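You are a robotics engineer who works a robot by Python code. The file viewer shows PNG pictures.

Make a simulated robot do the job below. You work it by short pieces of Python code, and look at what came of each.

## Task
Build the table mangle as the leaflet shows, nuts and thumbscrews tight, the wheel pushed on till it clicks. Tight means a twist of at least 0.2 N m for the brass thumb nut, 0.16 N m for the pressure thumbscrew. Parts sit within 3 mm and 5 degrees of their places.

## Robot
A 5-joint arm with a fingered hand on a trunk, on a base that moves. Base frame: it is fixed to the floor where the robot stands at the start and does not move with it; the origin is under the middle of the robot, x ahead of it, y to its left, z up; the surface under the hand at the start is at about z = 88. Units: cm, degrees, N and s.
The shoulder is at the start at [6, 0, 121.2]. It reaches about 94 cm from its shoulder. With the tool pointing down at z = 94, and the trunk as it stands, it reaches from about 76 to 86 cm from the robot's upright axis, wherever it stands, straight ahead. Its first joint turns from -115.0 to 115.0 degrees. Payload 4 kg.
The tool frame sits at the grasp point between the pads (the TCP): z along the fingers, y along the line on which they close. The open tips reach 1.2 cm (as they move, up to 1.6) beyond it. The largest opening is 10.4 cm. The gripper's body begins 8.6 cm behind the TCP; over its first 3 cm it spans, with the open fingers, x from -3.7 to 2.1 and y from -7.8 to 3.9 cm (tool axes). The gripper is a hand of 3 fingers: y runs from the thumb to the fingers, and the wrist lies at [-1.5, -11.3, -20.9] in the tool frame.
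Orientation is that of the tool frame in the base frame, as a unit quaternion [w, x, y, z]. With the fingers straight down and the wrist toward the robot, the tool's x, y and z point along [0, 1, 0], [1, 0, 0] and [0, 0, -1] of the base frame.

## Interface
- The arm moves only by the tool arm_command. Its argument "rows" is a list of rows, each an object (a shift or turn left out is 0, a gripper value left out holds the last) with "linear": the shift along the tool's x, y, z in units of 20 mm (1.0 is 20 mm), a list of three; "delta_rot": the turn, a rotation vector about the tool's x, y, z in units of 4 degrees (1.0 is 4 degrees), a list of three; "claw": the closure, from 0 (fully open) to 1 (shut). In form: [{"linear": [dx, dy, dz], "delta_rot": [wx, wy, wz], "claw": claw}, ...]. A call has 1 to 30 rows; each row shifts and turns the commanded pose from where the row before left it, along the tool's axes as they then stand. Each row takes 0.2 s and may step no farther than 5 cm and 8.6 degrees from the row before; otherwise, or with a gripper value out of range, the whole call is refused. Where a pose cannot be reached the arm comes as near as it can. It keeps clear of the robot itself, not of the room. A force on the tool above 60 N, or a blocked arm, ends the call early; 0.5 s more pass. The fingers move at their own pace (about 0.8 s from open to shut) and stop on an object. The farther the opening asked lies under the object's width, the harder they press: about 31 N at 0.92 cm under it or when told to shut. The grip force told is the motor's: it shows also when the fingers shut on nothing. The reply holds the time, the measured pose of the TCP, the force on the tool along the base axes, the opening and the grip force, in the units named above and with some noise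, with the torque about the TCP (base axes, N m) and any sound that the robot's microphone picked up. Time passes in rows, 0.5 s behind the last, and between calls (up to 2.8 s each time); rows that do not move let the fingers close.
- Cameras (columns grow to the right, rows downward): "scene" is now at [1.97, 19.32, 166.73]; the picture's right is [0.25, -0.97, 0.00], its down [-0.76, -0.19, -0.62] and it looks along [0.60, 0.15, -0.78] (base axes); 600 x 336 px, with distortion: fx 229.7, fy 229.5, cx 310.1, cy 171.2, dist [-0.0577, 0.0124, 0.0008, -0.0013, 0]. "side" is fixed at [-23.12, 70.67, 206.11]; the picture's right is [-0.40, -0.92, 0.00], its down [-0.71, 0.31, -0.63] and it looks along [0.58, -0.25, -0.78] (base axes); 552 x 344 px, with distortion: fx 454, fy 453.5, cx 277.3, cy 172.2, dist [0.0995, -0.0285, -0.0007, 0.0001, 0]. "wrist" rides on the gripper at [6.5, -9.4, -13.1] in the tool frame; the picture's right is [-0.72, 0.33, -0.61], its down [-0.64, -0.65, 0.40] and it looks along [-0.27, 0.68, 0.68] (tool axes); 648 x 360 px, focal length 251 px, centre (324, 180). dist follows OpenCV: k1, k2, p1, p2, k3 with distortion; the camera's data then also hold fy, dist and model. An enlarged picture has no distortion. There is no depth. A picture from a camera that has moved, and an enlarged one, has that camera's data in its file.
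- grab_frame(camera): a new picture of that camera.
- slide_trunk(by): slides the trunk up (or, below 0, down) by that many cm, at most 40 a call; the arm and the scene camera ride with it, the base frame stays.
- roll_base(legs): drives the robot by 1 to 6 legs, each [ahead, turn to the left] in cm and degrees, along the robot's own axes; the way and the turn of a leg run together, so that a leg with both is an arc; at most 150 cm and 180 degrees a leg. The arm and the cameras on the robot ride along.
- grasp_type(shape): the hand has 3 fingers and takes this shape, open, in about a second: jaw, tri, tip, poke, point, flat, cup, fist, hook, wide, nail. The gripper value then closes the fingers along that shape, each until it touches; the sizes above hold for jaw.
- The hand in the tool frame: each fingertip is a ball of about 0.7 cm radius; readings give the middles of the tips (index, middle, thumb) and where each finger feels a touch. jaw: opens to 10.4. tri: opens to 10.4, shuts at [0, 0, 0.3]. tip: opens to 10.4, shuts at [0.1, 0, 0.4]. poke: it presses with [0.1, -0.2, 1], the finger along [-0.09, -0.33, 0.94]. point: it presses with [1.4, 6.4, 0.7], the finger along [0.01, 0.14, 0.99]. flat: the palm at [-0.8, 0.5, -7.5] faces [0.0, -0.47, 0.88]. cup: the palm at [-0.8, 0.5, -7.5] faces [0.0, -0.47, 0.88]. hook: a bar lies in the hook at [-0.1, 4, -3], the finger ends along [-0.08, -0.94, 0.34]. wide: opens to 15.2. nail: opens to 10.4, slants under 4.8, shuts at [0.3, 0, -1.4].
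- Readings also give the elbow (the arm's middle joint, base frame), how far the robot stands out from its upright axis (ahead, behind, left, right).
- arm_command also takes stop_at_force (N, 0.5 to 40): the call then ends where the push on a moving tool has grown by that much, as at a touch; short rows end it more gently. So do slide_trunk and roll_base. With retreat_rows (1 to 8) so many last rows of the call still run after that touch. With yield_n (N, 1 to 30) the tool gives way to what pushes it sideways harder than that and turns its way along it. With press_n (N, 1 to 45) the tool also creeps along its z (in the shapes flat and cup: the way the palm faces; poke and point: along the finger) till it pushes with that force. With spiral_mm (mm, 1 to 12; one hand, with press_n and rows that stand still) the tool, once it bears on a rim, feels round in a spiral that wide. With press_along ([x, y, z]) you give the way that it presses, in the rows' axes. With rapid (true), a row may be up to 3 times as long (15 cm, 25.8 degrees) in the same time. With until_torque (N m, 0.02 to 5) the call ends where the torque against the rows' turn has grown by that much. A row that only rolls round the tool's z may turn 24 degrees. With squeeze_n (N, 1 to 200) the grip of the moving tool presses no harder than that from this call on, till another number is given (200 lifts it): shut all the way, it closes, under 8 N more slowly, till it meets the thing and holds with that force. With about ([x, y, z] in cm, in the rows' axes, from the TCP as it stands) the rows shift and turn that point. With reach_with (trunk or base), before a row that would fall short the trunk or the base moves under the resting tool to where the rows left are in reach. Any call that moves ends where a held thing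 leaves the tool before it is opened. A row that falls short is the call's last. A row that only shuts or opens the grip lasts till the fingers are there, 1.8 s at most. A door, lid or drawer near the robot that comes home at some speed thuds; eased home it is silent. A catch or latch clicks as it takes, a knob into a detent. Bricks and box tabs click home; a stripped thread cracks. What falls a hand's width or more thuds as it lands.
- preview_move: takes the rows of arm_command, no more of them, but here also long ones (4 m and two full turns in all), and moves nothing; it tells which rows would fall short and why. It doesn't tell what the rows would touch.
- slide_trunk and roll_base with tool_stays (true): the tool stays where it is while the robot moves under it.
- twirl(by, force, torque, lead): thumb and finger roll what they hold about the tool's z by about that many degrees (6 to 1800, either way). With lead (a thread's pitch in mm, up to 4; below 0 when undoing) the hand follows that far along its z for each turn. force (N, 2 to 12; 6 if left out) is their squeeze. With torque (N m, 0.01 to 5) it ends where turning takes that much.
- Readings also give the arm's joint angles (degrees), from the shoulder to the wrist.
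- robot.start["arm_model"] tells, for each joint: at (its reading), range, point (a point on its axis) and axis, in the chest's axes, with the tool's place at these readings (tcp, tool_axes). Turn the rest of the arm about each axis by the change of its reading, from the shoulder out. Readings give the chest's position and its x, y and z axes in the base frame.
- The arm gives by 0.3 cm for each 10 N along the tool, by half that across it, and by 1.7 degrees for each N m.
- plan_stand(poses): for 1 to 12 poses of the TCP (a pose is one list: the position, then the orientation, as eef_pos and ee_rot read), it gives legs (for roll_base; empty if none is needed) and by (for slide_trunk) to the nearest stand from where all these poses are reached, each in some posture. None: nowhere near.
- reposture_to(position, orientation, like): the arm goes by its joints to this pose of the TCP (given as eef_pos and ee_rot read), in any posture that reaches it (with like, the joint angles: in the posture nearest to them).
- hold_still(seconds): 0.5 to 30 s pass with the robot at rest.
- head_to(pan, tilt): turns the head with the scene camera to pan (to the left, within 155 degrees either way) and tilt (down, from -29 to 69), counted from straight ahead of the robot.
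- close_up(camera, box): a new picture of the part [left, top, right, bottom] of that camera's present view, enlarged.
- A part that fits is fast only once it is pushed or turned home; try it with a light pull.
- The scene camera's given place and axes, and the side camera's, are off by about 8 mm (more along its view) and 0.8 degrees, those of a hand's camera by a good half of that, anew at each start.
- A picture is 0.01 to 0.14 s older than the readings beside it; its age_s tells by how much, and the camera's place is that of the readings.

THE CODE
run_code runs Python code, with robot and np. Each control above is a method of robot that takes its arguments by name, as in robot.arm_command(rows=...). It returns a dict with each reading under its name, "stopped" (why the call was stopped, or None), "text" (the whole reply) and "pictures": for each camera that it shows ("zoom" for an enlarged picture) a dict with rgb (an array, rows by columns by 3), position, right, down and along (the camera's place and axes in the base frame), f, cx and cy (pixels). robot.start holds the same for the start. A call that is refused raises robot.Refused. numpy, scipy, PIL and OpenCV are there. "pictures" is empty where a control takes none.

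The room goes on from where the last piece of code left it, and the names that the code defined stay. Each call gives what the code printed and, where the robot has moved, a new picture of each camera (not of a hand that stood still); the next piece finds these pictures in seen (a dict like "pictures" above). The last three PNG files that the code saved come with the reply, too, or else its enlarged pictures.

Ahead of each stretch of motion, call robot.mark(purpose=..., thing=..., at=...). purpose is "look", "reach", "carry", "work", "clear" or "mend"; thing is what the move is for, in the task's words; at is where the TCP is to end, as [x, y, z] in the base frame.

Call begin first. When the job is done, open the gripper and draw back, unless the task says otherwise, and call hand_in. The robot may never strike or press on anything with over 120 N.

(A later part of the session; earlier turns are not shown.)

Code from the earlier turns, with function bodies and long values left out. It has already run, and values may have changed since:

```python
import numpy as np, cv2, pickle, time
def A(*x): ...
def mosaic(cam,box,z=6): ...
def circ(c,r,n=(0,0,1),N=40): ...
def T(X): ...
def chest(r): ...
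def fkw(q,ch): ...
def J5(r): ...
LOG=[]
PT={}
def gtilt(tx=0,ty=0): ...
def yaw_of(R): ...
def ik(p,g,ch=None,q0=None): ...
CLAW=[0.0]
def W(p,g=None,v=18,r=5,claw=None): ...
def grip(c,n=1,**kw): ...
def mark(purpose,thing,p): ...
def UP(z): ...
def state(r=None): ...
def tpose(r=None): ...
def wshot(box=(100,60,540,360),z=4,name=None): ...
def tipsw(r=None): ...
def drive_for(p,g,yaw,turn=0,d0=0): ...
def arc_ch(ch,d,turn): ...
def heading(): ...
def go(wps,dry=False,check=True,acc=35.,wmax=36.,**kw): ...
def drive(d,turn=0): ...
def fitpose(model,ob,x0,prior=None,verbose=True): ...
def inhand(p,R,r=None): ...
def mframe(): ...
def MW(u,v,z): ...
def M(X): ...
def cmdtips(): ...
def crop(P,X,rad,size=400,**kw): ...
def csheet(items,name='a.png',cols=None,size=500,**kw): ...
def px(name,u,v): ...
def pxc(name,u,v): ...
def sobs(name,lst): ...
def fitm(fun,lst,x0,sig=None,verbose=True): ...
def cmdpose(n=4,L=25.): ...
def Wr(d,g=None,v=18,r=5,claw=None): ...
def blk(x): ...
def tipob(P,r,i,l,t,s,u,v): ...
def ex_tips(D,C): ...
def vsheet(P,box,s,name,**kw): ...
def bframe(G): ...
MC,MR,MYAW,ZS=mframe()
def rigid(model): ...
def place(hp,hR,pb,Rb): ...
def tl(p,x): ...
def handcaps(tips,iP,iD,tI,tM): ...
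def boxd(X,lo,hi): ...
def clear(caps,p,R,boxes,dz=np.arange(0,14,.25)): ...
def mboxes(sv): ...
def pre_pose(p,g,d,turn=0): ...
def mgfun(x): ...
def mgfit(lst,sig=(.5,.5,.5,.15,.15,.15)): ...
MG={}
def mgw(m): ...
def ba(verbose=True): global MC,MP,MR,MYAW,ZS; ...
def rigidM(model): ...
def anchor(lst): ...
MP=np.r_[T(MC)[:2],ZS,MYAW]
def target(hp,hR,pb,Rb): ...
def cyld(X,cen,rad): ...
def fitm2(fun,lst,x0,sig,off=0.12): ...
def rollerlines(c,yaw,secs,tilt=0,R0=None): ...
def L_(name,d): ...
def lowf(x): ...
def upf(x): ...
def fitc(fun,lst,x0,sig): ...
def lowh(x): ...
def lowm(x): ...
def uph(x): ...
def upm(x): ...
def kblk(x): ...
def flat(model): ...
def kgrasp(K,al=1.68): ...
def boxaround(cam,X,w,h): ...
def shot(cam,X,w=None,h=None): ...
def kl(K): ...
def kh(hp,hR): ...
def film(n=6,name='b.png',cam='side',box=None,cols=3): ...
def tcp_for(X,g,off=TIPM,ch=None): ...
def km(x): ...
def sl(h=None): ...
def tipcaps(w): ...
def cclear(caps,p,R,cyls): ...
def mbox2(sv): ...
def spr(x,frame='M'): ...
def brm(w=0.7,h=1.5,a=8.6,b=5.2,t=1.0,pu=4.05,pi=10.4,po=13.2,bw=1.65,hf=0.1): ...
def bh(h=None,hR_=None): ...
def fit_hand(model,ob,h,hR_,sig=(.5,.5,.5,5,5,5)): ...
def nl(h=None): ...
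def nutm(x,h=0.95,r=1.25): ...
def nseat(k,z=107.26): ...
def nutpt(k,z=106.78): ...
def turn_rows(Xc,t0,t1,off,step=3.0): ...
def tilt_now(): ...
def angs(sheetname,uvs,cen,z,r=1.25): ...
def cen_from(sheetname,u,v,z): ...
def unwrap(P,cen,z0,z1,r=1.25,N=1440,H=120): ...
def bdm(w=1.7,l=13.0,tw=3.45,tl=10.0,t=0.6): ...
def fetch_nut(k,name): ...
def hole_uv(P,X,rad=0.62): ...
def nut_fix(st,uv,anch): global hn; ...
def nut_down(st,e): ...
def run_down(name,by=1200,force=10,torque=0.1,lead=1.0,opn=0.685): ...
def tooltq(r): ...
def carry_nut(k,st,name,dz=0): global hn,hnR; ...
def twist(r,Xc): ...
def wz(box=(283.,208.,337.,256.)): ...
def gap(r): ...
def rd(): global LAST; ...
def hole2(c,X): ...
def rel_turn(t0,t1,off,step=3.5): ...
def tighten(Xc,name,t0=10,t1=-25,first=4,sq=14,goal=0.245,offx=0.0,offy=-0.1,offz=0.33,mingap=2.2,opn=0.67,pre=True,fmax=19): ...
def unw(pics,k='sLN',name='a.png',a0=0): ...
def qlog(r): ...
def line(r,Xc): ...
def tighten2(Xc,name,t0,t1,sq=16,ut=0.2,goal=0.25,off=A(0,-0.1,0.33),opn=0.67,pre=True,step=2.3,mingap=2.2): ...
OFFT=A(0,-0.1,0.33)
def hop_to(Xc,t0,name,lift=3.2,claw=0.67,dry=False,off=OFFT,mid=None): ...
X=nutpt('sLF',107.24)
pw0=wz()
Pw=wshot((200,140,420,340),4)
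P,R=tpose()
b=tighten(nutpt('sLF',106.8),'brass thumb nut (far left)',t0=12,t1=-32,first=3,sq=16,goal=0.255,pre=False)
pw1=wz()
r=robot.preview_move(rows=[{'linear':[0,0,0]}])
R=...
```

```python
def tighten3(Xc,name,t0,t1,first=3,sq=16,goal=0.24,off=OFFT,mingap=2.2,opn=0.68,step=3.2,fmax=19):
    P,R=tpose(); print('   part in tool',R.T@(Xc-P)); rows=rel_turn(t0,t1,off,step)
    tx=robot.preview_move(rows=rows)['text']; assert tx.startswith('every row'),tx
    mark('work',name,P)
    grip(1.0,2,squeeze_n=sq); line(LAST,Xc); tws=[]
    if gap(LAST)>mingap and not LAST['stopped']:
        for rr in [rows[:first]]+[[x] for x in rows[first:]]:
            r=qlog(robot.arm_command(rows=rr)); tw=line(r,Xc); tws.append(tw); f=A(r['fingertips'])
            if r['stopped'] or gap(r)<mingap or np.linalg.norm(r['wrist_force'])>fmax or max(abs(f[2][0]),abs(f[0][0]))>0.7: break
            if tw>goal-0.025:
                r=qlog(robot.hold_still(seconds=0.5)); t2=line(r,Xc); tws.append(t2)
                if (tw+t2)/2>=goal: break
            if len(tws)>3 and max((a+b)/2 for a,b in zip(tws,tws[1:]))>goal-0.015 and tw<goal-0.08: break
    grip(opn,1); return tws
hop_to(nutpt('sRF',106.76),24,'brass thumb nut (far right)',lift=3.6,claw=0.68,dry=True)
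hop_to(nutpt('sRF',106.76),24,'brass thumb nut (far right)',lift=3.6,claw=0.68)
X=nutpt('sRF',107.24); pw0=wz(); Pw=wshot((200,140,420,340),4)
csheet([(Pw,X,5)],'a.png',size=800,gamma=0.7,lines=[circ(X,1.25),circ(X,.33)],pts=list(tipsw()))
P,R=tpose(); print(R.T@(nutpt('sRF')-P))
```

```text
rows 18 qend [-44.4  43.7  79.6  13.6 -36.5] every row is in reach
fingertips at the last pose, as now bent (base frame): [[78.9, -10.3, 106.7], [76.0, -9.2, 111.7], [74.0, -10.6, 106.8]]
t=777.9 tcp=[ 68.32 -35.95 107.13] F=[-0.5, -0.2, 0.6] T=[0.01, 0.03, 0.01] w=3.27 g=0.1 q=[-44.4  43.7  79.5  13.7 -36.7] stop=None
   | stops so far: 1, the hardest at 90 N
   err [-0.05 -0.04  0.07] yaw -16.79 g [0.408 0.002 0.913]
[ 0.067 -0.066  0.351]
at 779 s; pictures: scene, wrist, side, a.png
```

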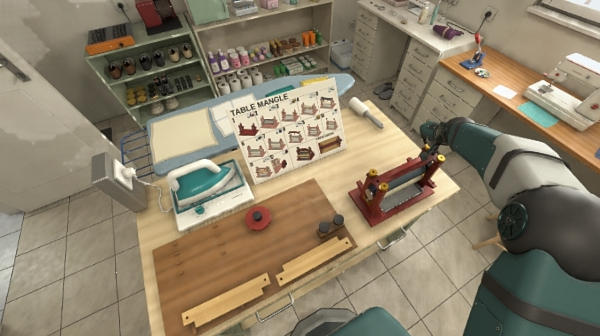

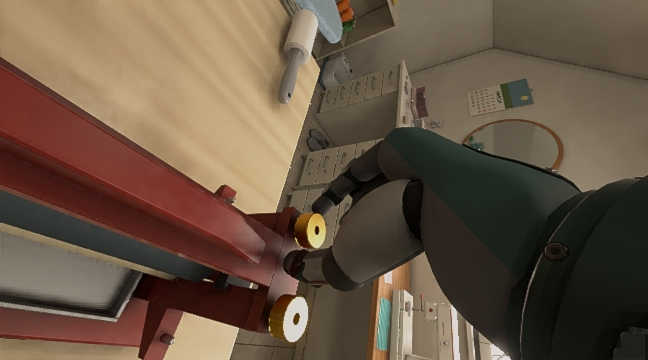

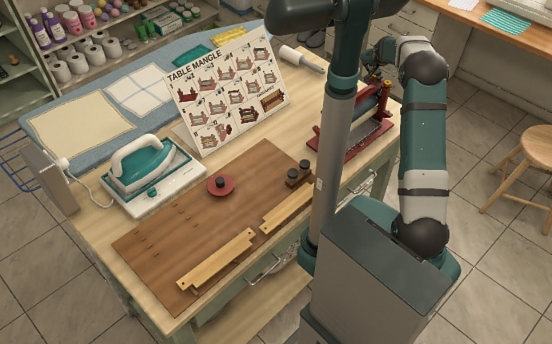

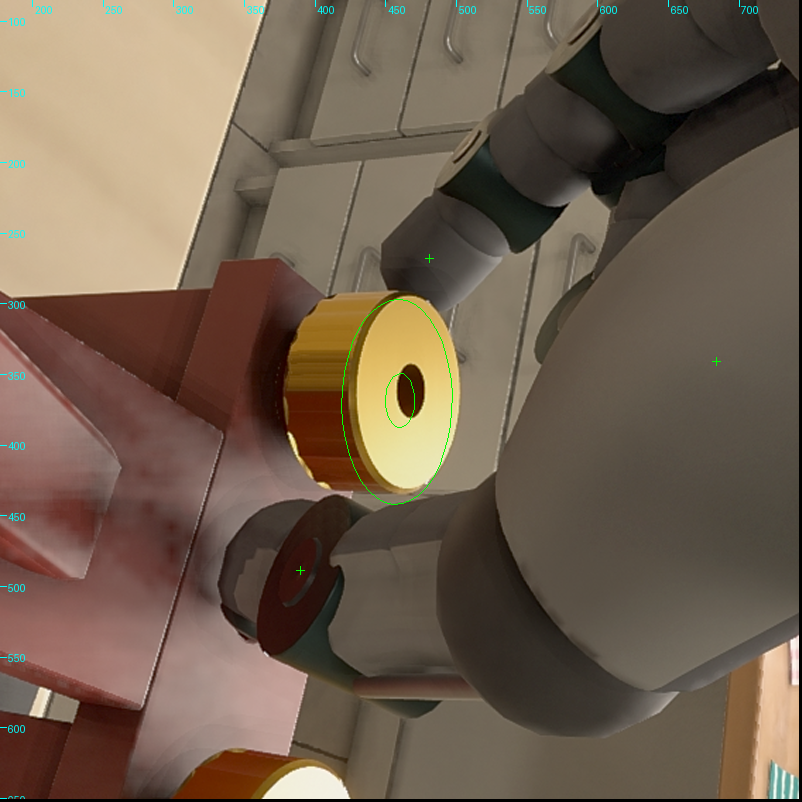

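```python
P,R=tpose(); print(T(P),tilt_now())
Xc=nutpt('sRF',106.78)+R@A(0,0.1,0)
tws=tighten3(Xc,'brass thumb nut (far right)',24,-18)
print(tws)
pw1=wz(); unw([pw0,pw1],k='sRF',name='a.png',a0=0)
```

```text
[ 68.32 -35.95 107.13] 23.992085616077848
   part in tool [0.067 0.034 0.351]
t=784.7 tcp=[ 68.21 -36.05 107.11] F=[-0.01, -0.77, 1.18] T=[0.05, 0.02, -0.01] w=1.25 g=11.6 q=[-44.3  43.7  79.5  13.7 -36.7] stop=None
   | touch: [[0.02, 1.15, 0.42], -, [-0.02, -1.1, 0.22]]
   | stops so far: 1, the hardest at 90 N
  >> 784.7 tilt 24 [0.09 1.22 0.35] [-0.07 -1.3   0.35] gap 2.53 11.6 (array([0.02 , 0.051, 0.002]), array([-3.2,  1.1,  1.2])) part [0.18 0.11 0.28] TWIST -0.009  
  >> 786.5 tilt 15 [0.11 1.15 0.37] [-0.76 -1.13  0.18] gap 2.45 15.8 (array([-0.036,  0.004, -0.022]), array([-4.5,  2.1, -0.3])) part [ 0.13 -0.05  0.35] TWIST 0.029  
t=789.1 tcp=[ 68.36 -36.13 107.16] F=[2.14, -2.59, 4.19] T=[0.0, 0.04, 0.02] w=3.52 g=0.1 q=[-43.6  45.5  74.6  20.4 -23.2] stop=None
   | stops so far: 1, the hardest at 90 N
[0.029]
at 789 s; pictures: scene, wrist, side, a.png
```

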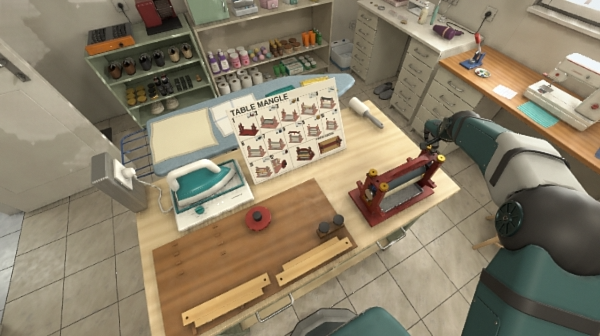

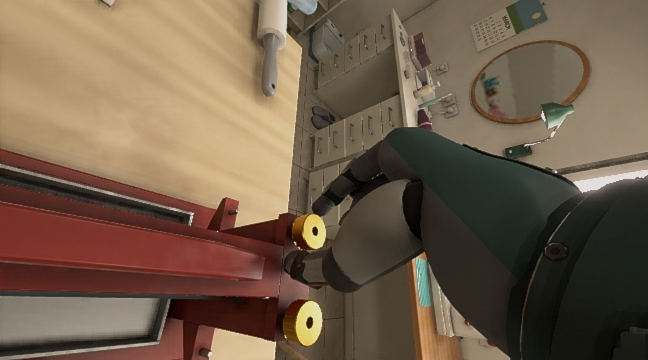

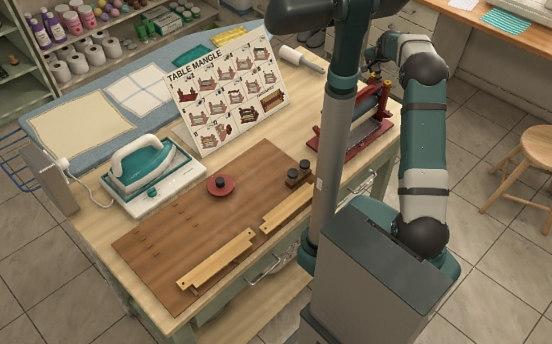

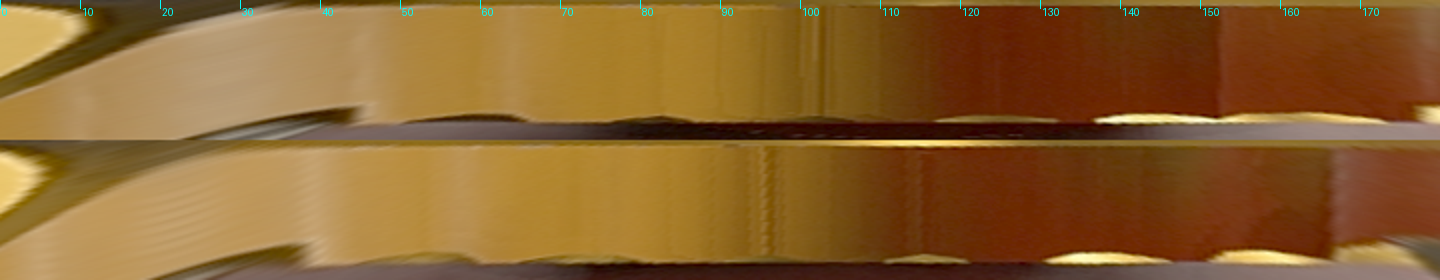

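```python
X=nutpt('sRF',107.24); Pw=wshot((220,160,400,340),6); Ps2=shot('scene',X); Pd=shot('side',X); D=mgw(MP)
Xn=nutpt('sRN',107.24)
csheet([(Pw,X,4.5)],'a.png',size=1000,gamma=0.7,lines=[circ(X,1.25),circ(X,.33),circ(X-UP(1.0),1.25),circ(Xn,.33)],pts=list(tipsw()))
csheet([(Ps2,X,5),(Pd,X,5)],'b.png',cols=2,size=600,gamma=0.65,lines=[circ(X,1.25),circ(Xn,1.25)],pts=list(tipsw()))
print(LAST['text']); print([M(x).round(2) for x in tipsw()])
```

```text
t: 789.1
eef_pos: [76.62, -10.27, 107.13]
ee_rot: [0.083, 0.747, 0.653, -0.094]
wrist_force: [0.0, -0.6, 0.2]
mean force: [2.14, -2.59, 4.19]
ft_torque: [0.0, 0.04, 0.02]
gripper_width: 3.52
grasp_force: 0.1
shape: tip
fingertips: [[0.08, 2.41, 0.41], [-0.9, -0.35, -4.78], [0.01, -2.51, 0.31]]
joint angles: [-43.6, 45.5, 0.0, 74.6, 0.0, 20.4, -23.2]
elbow: [36.51, 9.02, 142.54]
joints allow a turn about the tool's z of: [0.0, 0.0]
trunk travel left (down, up): [-72.5, 26.5]
robot x, y, heading: [10.63, 26.28, -69.9]
stands out: [60.9, 28.6, 54.5, 32.6]
chest position: [10.28, 26.53, 121.13]
chest axes: [[0.3489, -0.9372, 0.0], [0.9372, 0.3489, -0.0002], [0.0002, 0.0, 1.0]]
head pan, tilt: [62.0, 55.0]
stops so far: 1, the hardest at 90 N
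[array([  4.96, -13.04, 106.75]), array([  2.64, -11.48, 112.01]), array([  0.55, -10.87, 106.85])]
at 796 s; pictures: a.png, b.png
```

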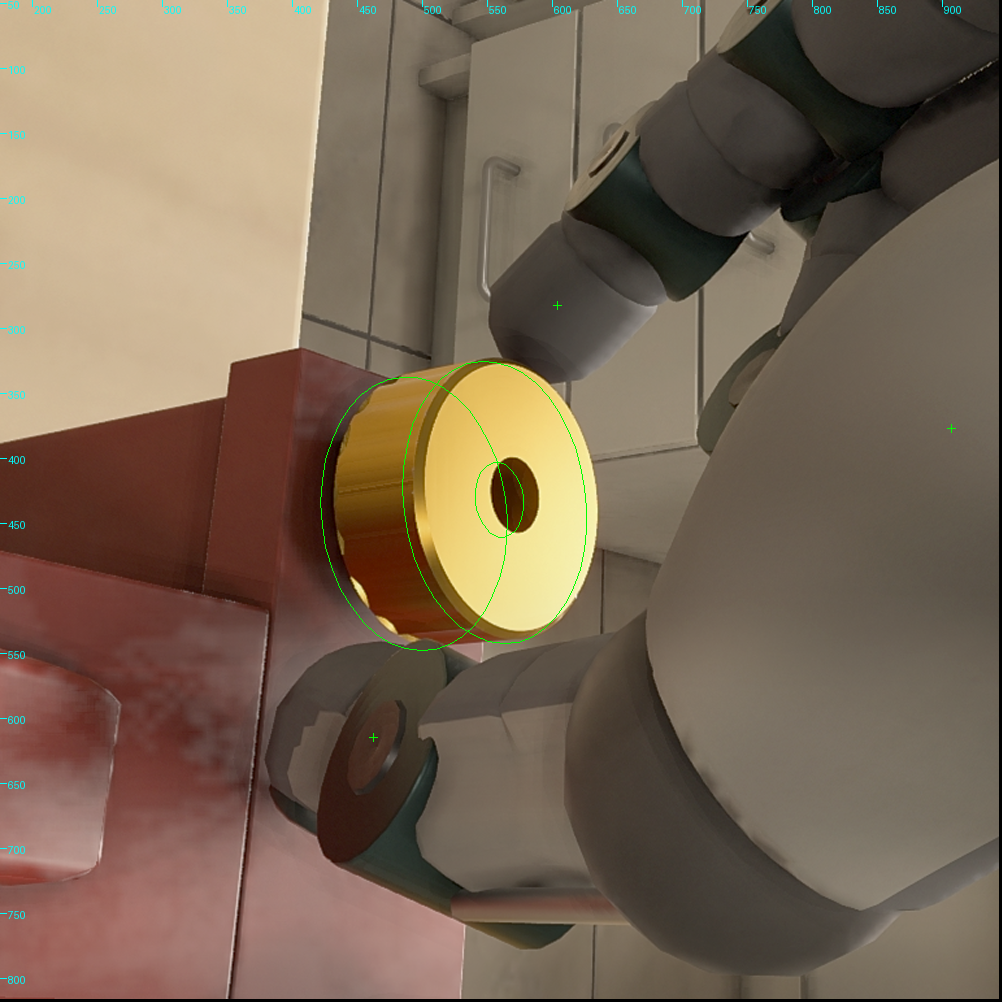

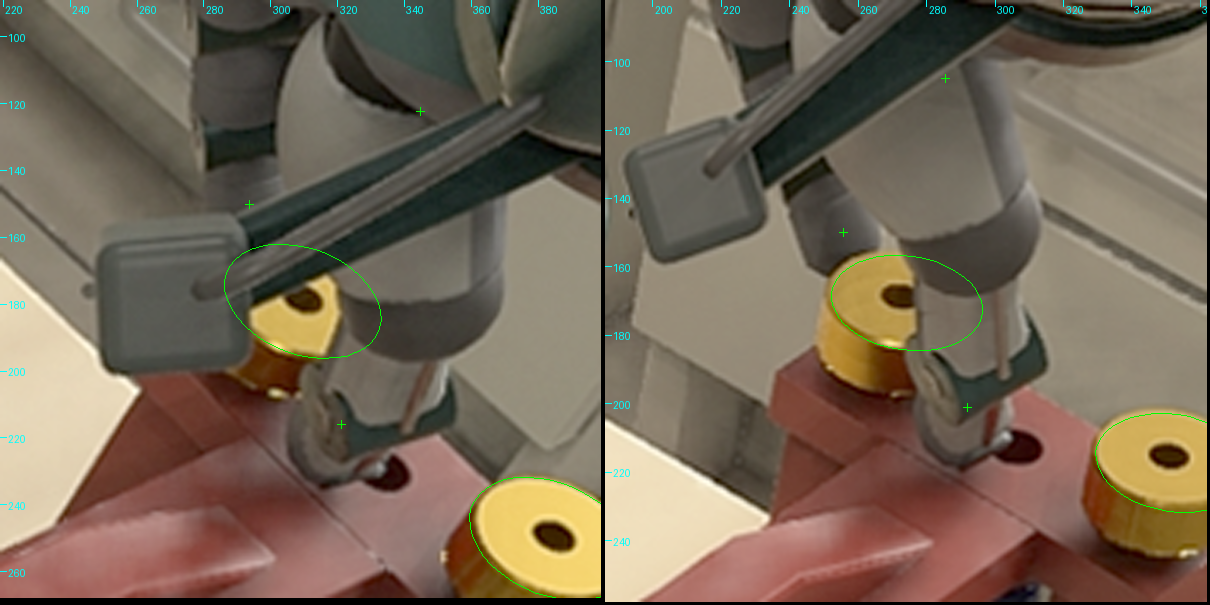

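```python
for x in LOG:
    if x['t']<480 or x['grasp_force']<5 or x.get('shape') not in('tip','nail','tri','jaw'): continue
    q=J5(x); ch=state()[3] if x.get('stand')==LOG[-1]['stand'] else chest(x)
    P,R=fkw(q,ch); m=M(P)
    if abs(m[2]-107)>1.5 or abs(m[1])>13: continue
    k=min(['sLF','sLN','sRF','sRN'],key=lambda k:np.linalg.norm((m-MG[k])[:2])); Xc=nutpt(k)
    f=A(x['fingertips']); tw=x['ft_torque'][2]+np.cross((P-Xc)/100,A(x['wrist_force']))[2]
    zi=(P+R@f[0])[2]; zt=(P+R@f[2])[2]
    print(x['t'],k,x['shape'],'tilt %4.0f yaw %4.0f'%(np.degrees(np.arcsin((R.T@A(0,0,-1))[0])),yaw_of(R)),'z %.2f %.2f'%(zi,zt),'gap',gap(x),'g',x['grasp_force'],'xI %.2f xT %.2f yI %.2f yT %.2f'%(f[0][0],f[2][0],f[0][1],f[2][1]),'tw %.3f'%tw,(R.T@A(x['wrist_force'])).round(0),str(x['stopped'] or '')[:30])
```

```text
527.4 sRN tip tilt   -0 yaw  -51 z 106.74 106.76 gap 3.3 g 12.7 xI 0.00 xT -0.01 yI 1.38 yT -1.92 tw -0.018 [ 1. -0.  1.] the wrist has no room to roll
531.3 sRN tip tilt   -0 yaw  -51 z 106.77 106.76 gap 3.29 g 31.2 xI -0.03 xT 0.14 yI 1.33 yT -1.96 tw -0.040 [-1.  2. -0.] 
536.6 sRN tip tilt  -17 yaw  -73 z 106.61 106.67 gap 3.05 g 31.2 xI 0.22 xT -0.57 yI 1.26 yT -1.67 tw 0.124 [ 4. -1. -2.] 
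552.3 sLF tip tilt   -0 yaw  -31 z 107.17 107.29 gap 3.33 g 12.2 xI 0.04 xT 0.07 yI 1.61 yT -1.72 tw 0.010 [ 0. -0. -2.] stopped in row 7: the force on
610.8 sLN tip tilt   -0 yaw  -34 z 107.06 107.14 gap 3.27 g 12.2 xI 0.09 xT 0.06 yI 1.46 yT -1.81 tw -0.001 [-1. -1. -1.] stopped in row 7: the force on
659.5 sLN jaw tilt    7 yaw  -24 z 106.70 107.00 gap 2.19 g 30.2 xI 1.11 xT 0.14 yI 0.79 yT -1.17 tw -0.005 [ 2. -4. -1.] 
661.6 sLN jaw tilt    4 yaw  -27 z 106.79 107.22 gap 0.68 g 31.5 xI 0.61 xT 0.52 yI 0.29 yT -0.24 tw 0.066 [ 1.  1. -0.] stopped in row 2: the force on
663.2 sLN jaw tilt   -1 yaw  -35 z 106.78 107.41 gap 0.94 g 31.0 xI 0.61 xT 0.90 yI 0.68 yT 0.05 tw 0.179 [17.  4. -1.] 
664.8 sLN jaw tilt   -5 yaw  -41 z 107.04 107.45 gap 0.55 g 30.9 xI 0.57 xT 0.96 yI 0.33 yT 0.29 tw 0.092 [17. 11.  3.] 
666.4 sLN jaw tilt   -9 yaw  -46 z 106.97 107.72 gap 0.91 g 30.6 xI 0.56 xT 1.19 yI 0.26 yT 0.28 tw 0.062 [12. 13.  3.] 
689.6 sLN tip tilt    8 yaw  -22 z 106.73 106.84 gap 2.61 g 16.7 xI 0.20 xT -0.21 yI 0.98 yT -1.60 tw 0.007 [-1.  1.  0.] 
697.2 sLN tip tilt    8 yaw  -22 z 106.59 106.81 gap 3.02 g 13.1 xI 0.19 xT -0.06 yI 1.41 yT -1.59 tw -0.002 [-2. -2. -0.] 
698.1 sLN tip tilt    8 yaw  -22 z 106.69 106.81 gap 3.05 g 13.3 xI 0.04 xT -0.06 yI 1.46 yT -1.59 tw 0.000 [-2. -2.  0.] 
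698.9 sLN tip tilt    8 yaw  -22 z 106.69 106.81 gap 3.05 g 13.3 xI 0.04 xT -0.06 yI 1.46 yT -1.59 tw 0.010 [-2. -2.  0.] 
705.1 sLN tip tilt    4 yaw  -28 z 106.67 106.85 gap 2.81 g 13.2 xI 0.10 xT -0.19 yI 1.30 yT -1.49 tw -0.006 [-3. -2. -0.] 
706.7 sLN tip tilt    0 yaw  -33 z 106.60 106.73 gap 2.88 g 12.8 xI 0.10 xT -0.23 yI 1.30 yT -1.56 tw 0.052 [-4. -3.  0.] 
708.3 sLN tip tilt   -4 yaw  -39 z 106.65 106.73 gap 2.9 g 13.2 xI 0.16 xT -0.24 yI 1.44 yT -1.43 tw 0.133 [-5. -3. -2.] 
709.8 sLN tip tilt   -8 yaw  -45 z 106.73 106.84 gap 2.93 g 12.9 xI 0.16 xT -0.28 yI 1.44 yT -1.45 tw 0.120 [-10.  -4.  -1.] 
711.5 sLN tip tilt  -12 yaw  -50 z 106.67 106.64 gap 2.85 g 12.6 xI 0.16 xT -0.40 yI 1.44 yT -1.35 tw 0.188 [-9. -1. -2.] 
721.0 sLN tip tilt    8 yaw  -22 z 106.70 106.73 gap 2.92 g 5.9 xI 0.12 xT -0.03 yI 1.22 yT -1.70 tw 0.018 [-0.  1.  1.] 
723.0 sLN tip tilt   -3 yaw  -38 z 106.61 106.71 gap 2.74 g 12.3 xI 0.11 xT -0.15 yI 0.97 yT -1.76 tw 0.048 [ 5.  0. -3.] 
724.6 sLN tip tilt   -7 yaw  -44 z 106.84 106.81 gap 2.43 g 13.7 xI 0.14 xT 0.08 yI 0.90 yT -1.53 tw 0.116 [11.  2.  2.] 
731.7 sLN tip tilt    6 yaw  -25 z 106.78 106.79 gap 3.34 g 14.0 xI -0.07 xT -0.11 yI 1.41 yT -1.93 tw 0.050 [-0.  1.  1.] 
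733.3 sLN tip tilt   -8 yaw  -45 z 106.70 106.73 gap 3.29 g 13.7 xI -0.05 xT -0.33 yI 1.45 yT -1.83 tw 0.098 [-3.  1. -1.] 
734.4 sLN tip tilt  -11 yaw  -49 z 106.70 106.83 gap 3.38 g 14.1 xI -0.05 xT 0.14 yI 1.45 yT -1.92 tw 0.090 [-1.  2.  0.] 
735.4 sLN tip tilt  -15 yaw  -54 z 106.76 106.92 gap 3.44 g 14.1 xI -0.05 xT 0.05 yI 1.45 yT -1.98 tw 0.119 [ 0.  2. -0.] 
736.9 sLN tip tilt  -18 yaw  -58 z 106.82 106.73 gap 3.35 g 13.7 xI 0.26 xT 0.01 yI 1.42 yT -1.92 tw 0.118 [ 1. -2. -1.] 
737.9 sLN tip tilt  -21 yaw  -62 z 106.86 106.87 gap 3.24 g 13.9 xI 0.26 xT 0.02 yI 1.42 yT -1.81 tw 0.159 [-1. -1.  0.] 
739.4 sLN tip tilt  -25 yaw  -65 z 106.87 106.88 gap 3.19 g 14.3 xI 0.17 xT 0.02 yI 1.38 yT -1.81 tw 0.239 [ 0. -1. -0.] 
744.9 sLN tip tilt  -14 yaw  -53 z 106.79 106.81 gap 3.35 g 15.3 xI -0.06 xT 0.00 yI 1.48 yT -1.87 tw 0.042 [ 0.  1. -0.] 
748.8 sLN tip tilt  -32 yaw  -71 z 106.66 107.06 gap 3.11 g 16.2 xI -0.08 xT 0.33 yI 1.49 yT -1.58 tw 0.088 [1. 2. 0.] stopped in row 9: the torque g
757.3 sLF tip tilt   12 yaw  -14 z 106.75 106.93 gap 3.58 g 7.4 xI 0.09 xT 0.01 yI 1.57 yT -2.01 tw -0.039 [ 1. -0. -0.] 
758.7 sLF tip tilt    2 yaw  -28 z 106.85 106.81 gap 3.42 g 11.1 xI 0.06 xT -0.06 yI 1.53 yT -1.89 tw 0.050 [-0.  0. -1.] 
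759.8 sLF tip tilt   -2 yaw  -33 z 106.78 106.89 gap 3.3 g 16.0 xI 0.13 xT -0.16 yI 1.39 yT -1.90 tw 0.109 [-1. -1.  0.] 
760.9 sLF tip tilt   -5 yaw  -37 z 106.82 106.91 gap 3.3 g 15.3 xI 0.13 xT -0.16 yI 1.39 yT -1.90 tw 0.150 [-1. -2. -1.] 
762.0 sLF tip tilt   -8 yaw  -42 z 106.76 106.77 gap 3.39 g 15.9 xI -0.04 xT -0.02 yI 1.49 yT -1.90 tw 0.150 [-1. -1. -1.] 
763.1 sLF tip tilt  -12 yaw  -47 z 106.87 106.90 gap 3.3 g 15.6 xI -0.04 xT -0.09 yI 1.49 yT -1.81 tw 0.169 [-2. -0.  0.] 
764.7 sLF tip tilt  -15 yaw  -51 z 106.83 106.88 gap 3.24 g 16.3 xI -0.01 xT 0.01 yI 1.52 yT -1.72 tw 0.250 [ 0. -1.  0.] 
765.9 sLF tip tilt  -18 yaw  -55 z 106.77 106.85 gap 3.36 g 15.7 xI -0.01 xT 0.03 yI 1.52 yT -1.84 tw 0.220 [ 1. -2.  0.] 
766.9 sLF tip tilt  -22 yaw  -58 z 106.76 107.06 gap 3.21 g 15.7 xI 0.02 xT 0.53 yI 1.45 yT -1.72 tw 0.104 [ 5. -1.  2.] 
767.9 sLF tip tilt  -25 yaw  -62 z 106.76 107.11 gap 3.21 g 16.1 xI 0.08 xT 0.50 yI 1.39 yT -1.79 tw 0.118 [ 7. -2.  3.] 
768.9 sLF tip tilt  -29 yaw  -65 z 106.79 107.06 gap 3.13 g 15.7 xI 0.08 xT 0.37 yI 1.39 yT -1.72 tw 0.139 [ 6. -3.  4.] 
769.9 sLF tip tilt  -32 yaw  -68 z 106.90 107.13 gap 3.08 g 16.1 xI 0.30 xT 0.30 yI 1.42 yT -1.65 tw 0.076 [ 6. -3.  3.] 
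784.7 sRF tip tilt   24 yaw  -17 z 106.76 106.83 gap 2.53 g 11.6 xI 0.09 xT -0.07 yI 1.22 yT -1.30 tw -0.010 [-3.  1.  1.] 
786.5 sRF tip tilt   15 yaw  -28 z 106.79 107.18 gap 2.45 g 15.8 xI 0.11 xT -0.76 yI 1.15 yT -1.13 tw 0.025 [-4.  2. -0.]
at 796 s; pictures: none, as the robot has not moved
```

```python
def tighten3(Xc,name,t1,first=2,sq=16,goal=0.24,off=OFFT,mingap=2.85,opn=0.68,step=3.0,fmax=15,startgap=3.1):
    t0=tilt_now(); P,R=tpose(); print('   tilt',t0,'part in tool',R.T@(Xc-P)); rows=rel_turn(t0,t1,off,step)
    tx=robot.preview_move(rows=rows)['text']; assert tx.startswith('every row'),tx
    mark('work',name,P)
    grip(1.0,2,squeeze_n=sq); line(LAST,Xc); tws=[]
    if gap(LAST)>startgap and not LAST['stopped']:
        for rr in [rows[:first]]+[[x] for x in rows[first:]]:
            r=qlog(robot.arm_command(rows=rr)); tw=line(r,Xc); tws.append(tw); f=A(r['fingertips'])
            if r['stopped'] or gap(r)<mingap or np.linalg.norm(r['wrist_force'])>fmax or max(abs(f[2][0]),abs(f[0][0]))>0.7: break
            if tw>goal-0.03:
                r=qlog(robot.hold_still(seconds=0.5)); t2=line(r,Xc); tws.append(t2)
                if (tw+t2)/2>=goal: break
            if len(tws)>3 and max((a+b)/2 for a,b in zip(tws,tws[1:]))>goal-0.02 and tw<goal-0.08: break
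    grip(opn,1); return tws
Xc=nutpt('sRF',106.92)+MR@A(0.04,-0.02,0)
mark('mend','brass thumb nut (far right)',tcp_for(Xc,gtilt(0,13),OFFT))
go([W(tcp_for(Xc,gtilt(0,13),OFFT),gtilt(0,13),v=3)])
pw0=wz()
tws=tighten3(Xc,'brass thumb nut (far right)',-20)
print(tws)
pw1=wz(); unw([pw0,pw1],k='sRF',name='a.png',a0=0)
```

```text
t=797.2 tcp=[ 68.43 -35.98 107.34] F=[-0.3, 0.3, 0.0] T=[-0.02, 0.01, 0.01] w=3.38 g=0.2 q=[-43.6  45.5  74.1  21.4 -20.9] stop=None
   | stops so far: 1, the hardest at 90 N
   err [0.04 0.03 0.1 ] yaw -29.54 g [ 0.225 -0.002  0.974]
   tilt 12.990745477986287 part in tool [-0.019 -0.118  0.437]
t=800.5 tcp=[ 68.43 -35.98 107.34] F=[-0.32, 0.09, 0.04] T=[0.02, -0.02, 0.02] w=1.75 g=16.1 q=[-43.6  45.5  74.1  21.4 -20.9] stop=None
   | touch: [[0.01, 1.11, 0.41], -, [-0.04, -1.29, 0.33]]
   | stops so far: 1, the hardest at 90 N
  >> 800.5 tilt 13 [-0.05  1.54  0.4 ] [ 0.03 -1.8   0.31] gap 3.34 16.1 (array([-0.021,  0.023, -0.016]), array([-0.3, -1.4,  0.5])) part [-0.02 -0.12  0.44] TWIST 0.02  
  >> 801.9 tilt 7 [-0.05  1.54  0.4 ] [-0.2  -1.75  0.34] gap 3.29 15.9 (array([-0.029,  0.018, -0.027]), array([ 0.8, -2.4, -0.5])) part [-0.08 -0.14  0.41] TWIST 0.034  
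  >> 803.0 tilt 4 [-0.05  1.54  0.4 ] [-0.2  -1.75  0.34] gap 3.29 15.8 (array([-0.026,  0.007, -0.108]), array([-0.5, -1. ,  0. ])) part [-0.05 -0.12  0.35] TWIST 0.11  
  >> 804.1 tilt 1 [0.03 1.48 0.46] [-0.19 -1.78  0.24] gap 3.27 16.4 (array([-0.029, -0.01 , -0.12 ]), array([-2. , -0.9,  0. ])) part [-0.16 -0.11  0.32] TWIST 0.119  
  >> 805.3 tilt -2 [-0.02  1.48  0.4 ] [-0.19 -1.78  0.24] gap 3.27 15.9 (array([-0.02 , -0.021, -0.111]), array([-1.8, -1.4, -0.5])) part [-0.1  -0.09  0.37] TWIST 0.109  
  >> 806.7 tilt -5 [-0.02  1.48  0.4 ] [-0.19 -1.78  0.24] gap 3.27 16.8 (array([-0.009, -0.02 , -0.191]), array([-1.5, -0.5, -0.3])) part [-0.03 -0.08  0.32] TWIST 0.189  
  >> 807.8 tilt -8 [-0.02  1.48  0.4 ] [-0.19 -1.78  0.24] gap 3.27 15.8 (array([ 0.007, -0.023, -0.181]), array([-0.5, -0.5,  0.2])) part [-0.1  -0.09  0.39] TWIST 0.18  
  >> 808.9 tilt -11 [-0.02  1.48  0.4 ] [-0.19 -1.78  0.24] gap 3.27 16.2 (array([ 0.046, -0.043, -0.225]), array([-1.1, -1.6, -0.4])) part [-0.12 -0.1   0.4 ] TWIST 0.23  
  >> 809.9 tilt -11 [-0.02  1.48  0.4 ] [ 0.03 -1.82  0.29] gap 3.3 15.6 (array([ 0.03 , -0.022, -0.188]), array([-1.6, -0.8,  0.8])) part [-0.12 -0.1   0.4 ] TWIST 0.189  
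  >> 811.0 tilt -14 [-0.02  1.48  0.4 ] [-0.08 -1.89  0.32] gap 3.37 16.2 (array([ 0.005,  0.008, -0.225]), array([-1.9, -1.3, -0.4])) part [-0.11 -0.09  0.36] TWIST 0.219  
  >> 812.0 tilt -14 [-0.02  1.48  0.4 ] [-0.08 -1.89  0.32] gap 3.37 15.9 (array([ 0.041, -0.013, -0.227]), array([-2.2, -0.7,  0.2])) part [-0.11 -0.08  0.35] TWIST 0.228  
  >> 813.3 tilt -17 [0.1  1.28 0.33] [ 1.22 -1.17  0.1 ] gap 2.7 16.4 (array([-0.021,  0.002, -0.027]), array([9.7, 2.7, 3.1])) part [-0.26 -0.1   0.19] TWIST 0.025  
t=816.2 tcp=[ 68.56 -36.01 107.32] F=[2.77, 2.01, 0.03] T=[-0.01, 0.02, 0.0] w=3.45 g=0.1 q=[-41.4  44.   78.9  16.9  27.1] stop=None
   | stops so far: 1, the hardest at 90 N
[0.034, 0.11, 0.119, 0.109, 0.189, 0.18, 0.23, 0.189, 0.219, 0.228, 0.025]
at 817 s; pictures: scene, wrist, side, a.png
```

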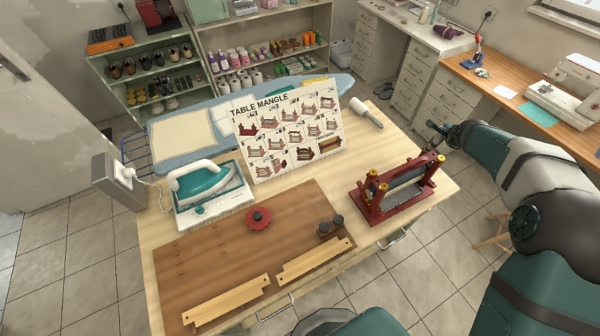

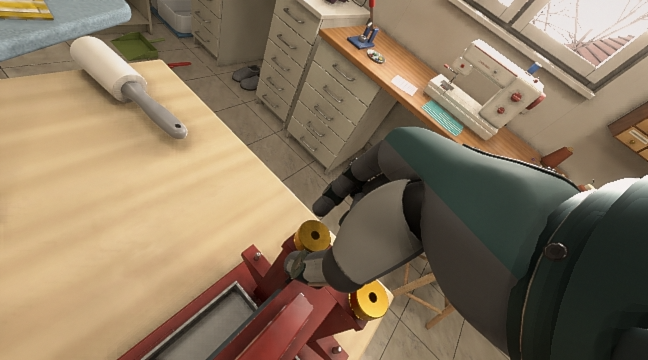

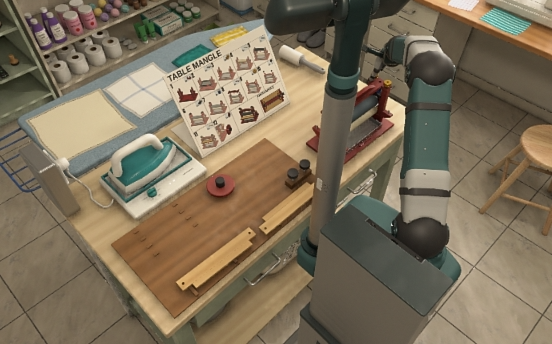

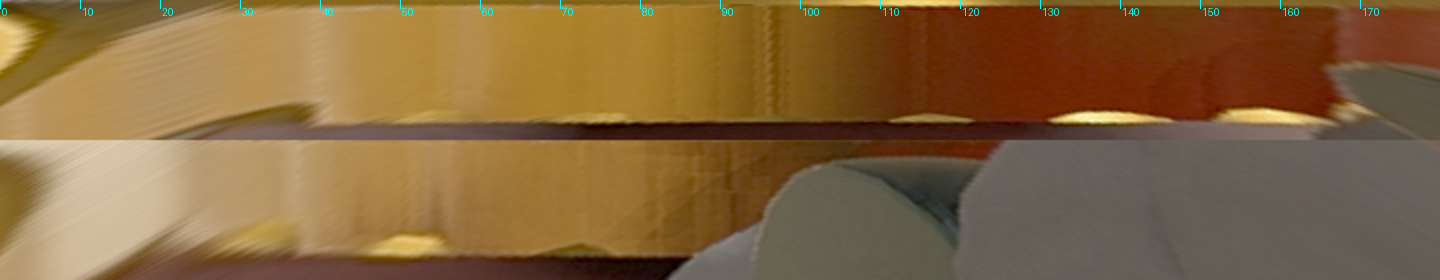

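```python
mark('reach','brass thumb nut (far right)',tcp_for(Xc,gtilt(0,4),OFFT))
go([W(tcp_for(Xc,gtilt(0,4),OFFT),gtilt(0,4),v=5)])
pw0=wz()
tws=tighten3(Xc,'brass thumb nut (far right)',-17,first=3,sq=23,goal=0.27,step=2.6)
print(tws)
pw1=wz(); unw([pw0,pw1],k='sRF',name='a.png',a0=0)
```

```text
t=819.6 tcp=[ 68.31 -36.11 107.26] F=[0.0, -0.5, 0.7] T=[0.02, 0.01, 0.0] w=3.45 g=0.1 q=[-42.7  46.3  72.3  24.2  -6.6] stop=None
   | stops so far: 1, the hardest at 90 N
   err [-0.05 -0.04  0.01] yaw -41.73 g [ 0.069 -0.     0.998]
   tilt 4.011001672990222 part in tool [ 0.063 -0.085  0.336]
t=821.3 tcp=[ 68.26 -36.05 107.14] F=[-1.03, 0.3, -0.1] T=[-0.03, -0.01, -0.06] w=1.77 g=23.4 q=[-42.7  46.3  72.5  24.1  -6.5] stop=None
   | touch: [[0.15, 1.18, 0.39], -, [0.02, -1.21, 0.25]]
   | stops so far: 1, the hardest at 90 N
  >> 821.3 tilt 4 [0.06 1.52 0.39] [ 0.14 -1.74  0.36] gap 3.26 23.4 (array([-0.016, -0.024,  0.061]), array([ 0.4, -1.4,  0.7])) part [ 0.05 -0.    0.22] TWIST -0.06  
  >> 823.0 tilt -4 [0.04 1.39 0.43] [-0.36 -1.78  0.2 ] gap 3.2 23.0 (array([ 0.035,  0.028, -0.068]), array([ 2. , -2.6,  0. ])) part [-0.07 -0.1   0.24] TWIST 0.073  
  >> 824.2 tilt -6 [0.08 1.44 0.36] [-0.23 -1.67  0.3 ] gap 3.13 23.2 (array([ 0.004,  0.028, -0.07 ]), array([ 1.7, -0.7, -0.4])) part [-0.05 -0.07  0.24] TWIST 0.071  
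  >> 825.2 tilt -9 [0.19 1.36 0.41] [-0.23 -1.71  0.37] gap 3.1 22.8 (array([ 0.026, -0.028, -0.148]), array([-2. , -3.2, -0.1])) part [-0.03 -0.07  0.33] TWIST 0.148  
  >> 826.5 tilt -12 [0.18 1.49 0.42] [-0.23 -1.71  0.37] gap 3.23 23.2 (array([ 0.04 , -0.057, -0.186]), array([-2.3, -1.9, -0.4])) part [-0.03 -0.06  0.26] TWIST 0.188  
  >> 827.8 tilt -14 [0.18 1.49 0.42] [ 0.05 -1.66  0.27] gap 3.16 23.0 (array([ 0.056, -0.019, -0.306]), array([-4. , -2.2, -1.2])) part [-0.11 -0.05  0.31] TWIST 0.308  
  >> 828.9 tilt -15 [0.08 0.9  0.23] [ 1.05  1.   -0.63] gap 1.3 23.1 (array([-0.004,  0.021, -0.011]), array([ 6.3, 12.1,  3.6])) part [-0.13 -0.45  0.26] TWIST 0.033  
  >> 830.1 tilt -14 [0.06 0.74 0.4 ] [ 1.12  0.91 -0.59] gap 1.46 23.0 (array([-0.018,  0.014,  0.016]), array([2.8, 9.9, 3.4])) part [-0.21 -0.7   0.34] TWIST -0.007 stopped in row 1: the held thing left the tool; the commanded pose is now the measured one 
t=833.0 tcp=[ 68.93 -36.72 107.73] F=[4.39, -1.97, 4.14] T=[-0.01, 0.02, -0.06] w=4.82 g=0.0 q=[-41.4  45.1  75.9  18.8  23. ] stop=None
   | stops so far: 1, the hardest at 90 N
[0.073, 0.071, 0.148, 0.188, 0.308, 0.033, -0.007]
at 833 s; pictures: scene, wrist, side, a.png
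```

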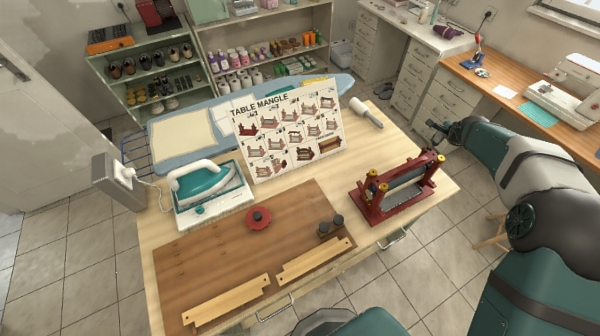

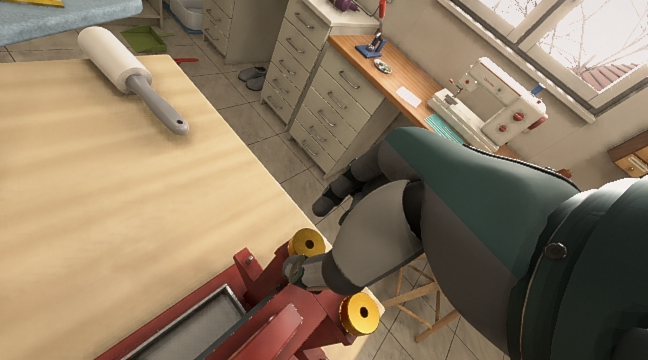

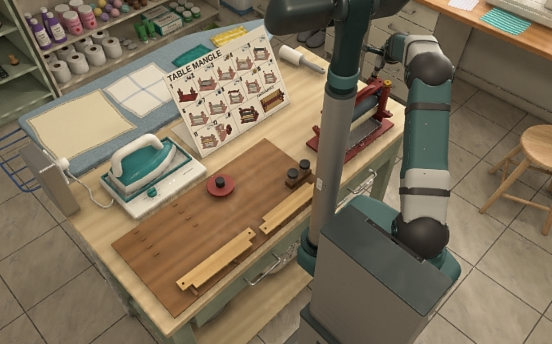

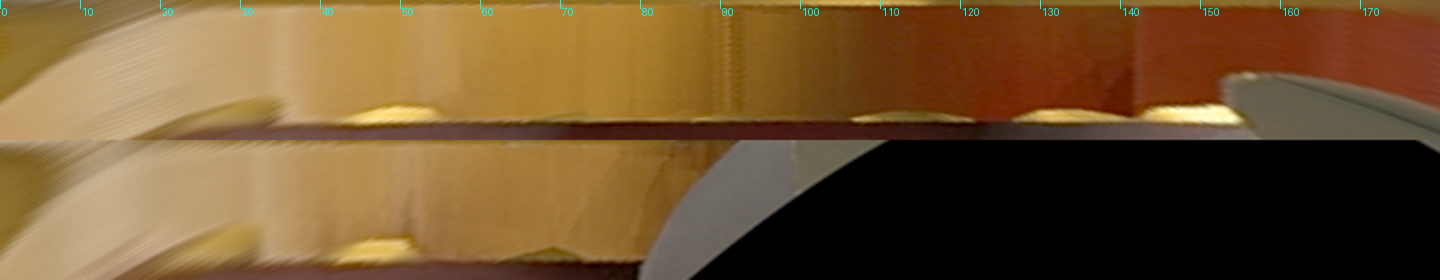

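```python
print(LAST['text']); print([M(x).round(2) for x in tipsw()], CLAW)
X=MW(0,-6,101); Ps2=mosaic('scene',boxaround('scene',MW(0,0,99),130,110)); D=mgw(MP)
csheet([(Ps2,MW(0,0,99),19)],'a.png',size=1000,gamma=0.7,lines=[circ(PT[k],1.25) for k in('ntLF','ntLN','ntRN','ntRF')],pts=[D[k] for k in D if k[0] in 'dt']+list(tipsw()))
Pw=wshot((220,160,420,350),4); X=nutpt('sRF',107.24)
csheet([(Pw,X,5.5)],'b.png',size=700,gamma=0.7,lines=[circ(X,1.25),circ(X,.33),circ(nutpt('sRN',107.24),.33)],pts=list(tipsw()))
```

```text
t: 833.0
eef_pos: [77.35, -10.77, 107.66]
ee_rot: [-0.041, 0.92, 0.37, 0.12]
wrist_force: [0.7, 0.3, 0.2]
mean force: [4.39, -1.97, 4.14]
ft_torque: [-0.01, 0.02, -0.06]
gripper_width: 4.82
grasp_force: 0.0
shape: tip
fingertips: [[0.02, 2.44, 0.36], [-0.97, -0.47, -4.68], [-0.65, -4.09, 0.26]]
joint angles: [-41.4, 45.1, 0.0, 75.9, 0.0, 18.8, 23.0]
elbow: [36.05, 8.41, 142.4]
joints allow a turn about the tool's z of: [0.0, 0.0]
trunk travel left (down, up): [-72.5, 26.5]
robot x, y, heading: [10.63, 26.28, -69.9]
stands out: [63.8, 28.6, 52.0, 32.6]
chest position: [10.46, 26.45, 121.11]
chest axes: [[0.3488, -0.9372, -0.0002], [0.9372, 0.3488, -0.0003], [0.0004, -0.0001, 1.0]]
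head pan, tilt: [62.0, 55.0]
stops so far: 1, the hardest at 90 N
[array([  4.51, -14.7 , 107.42]), array([  1.25, -12.92, 112.  ]), array([  1.18,  -9.04, 107.25])] [0.68]
at 839 s; pictures: a.png, b.png
```

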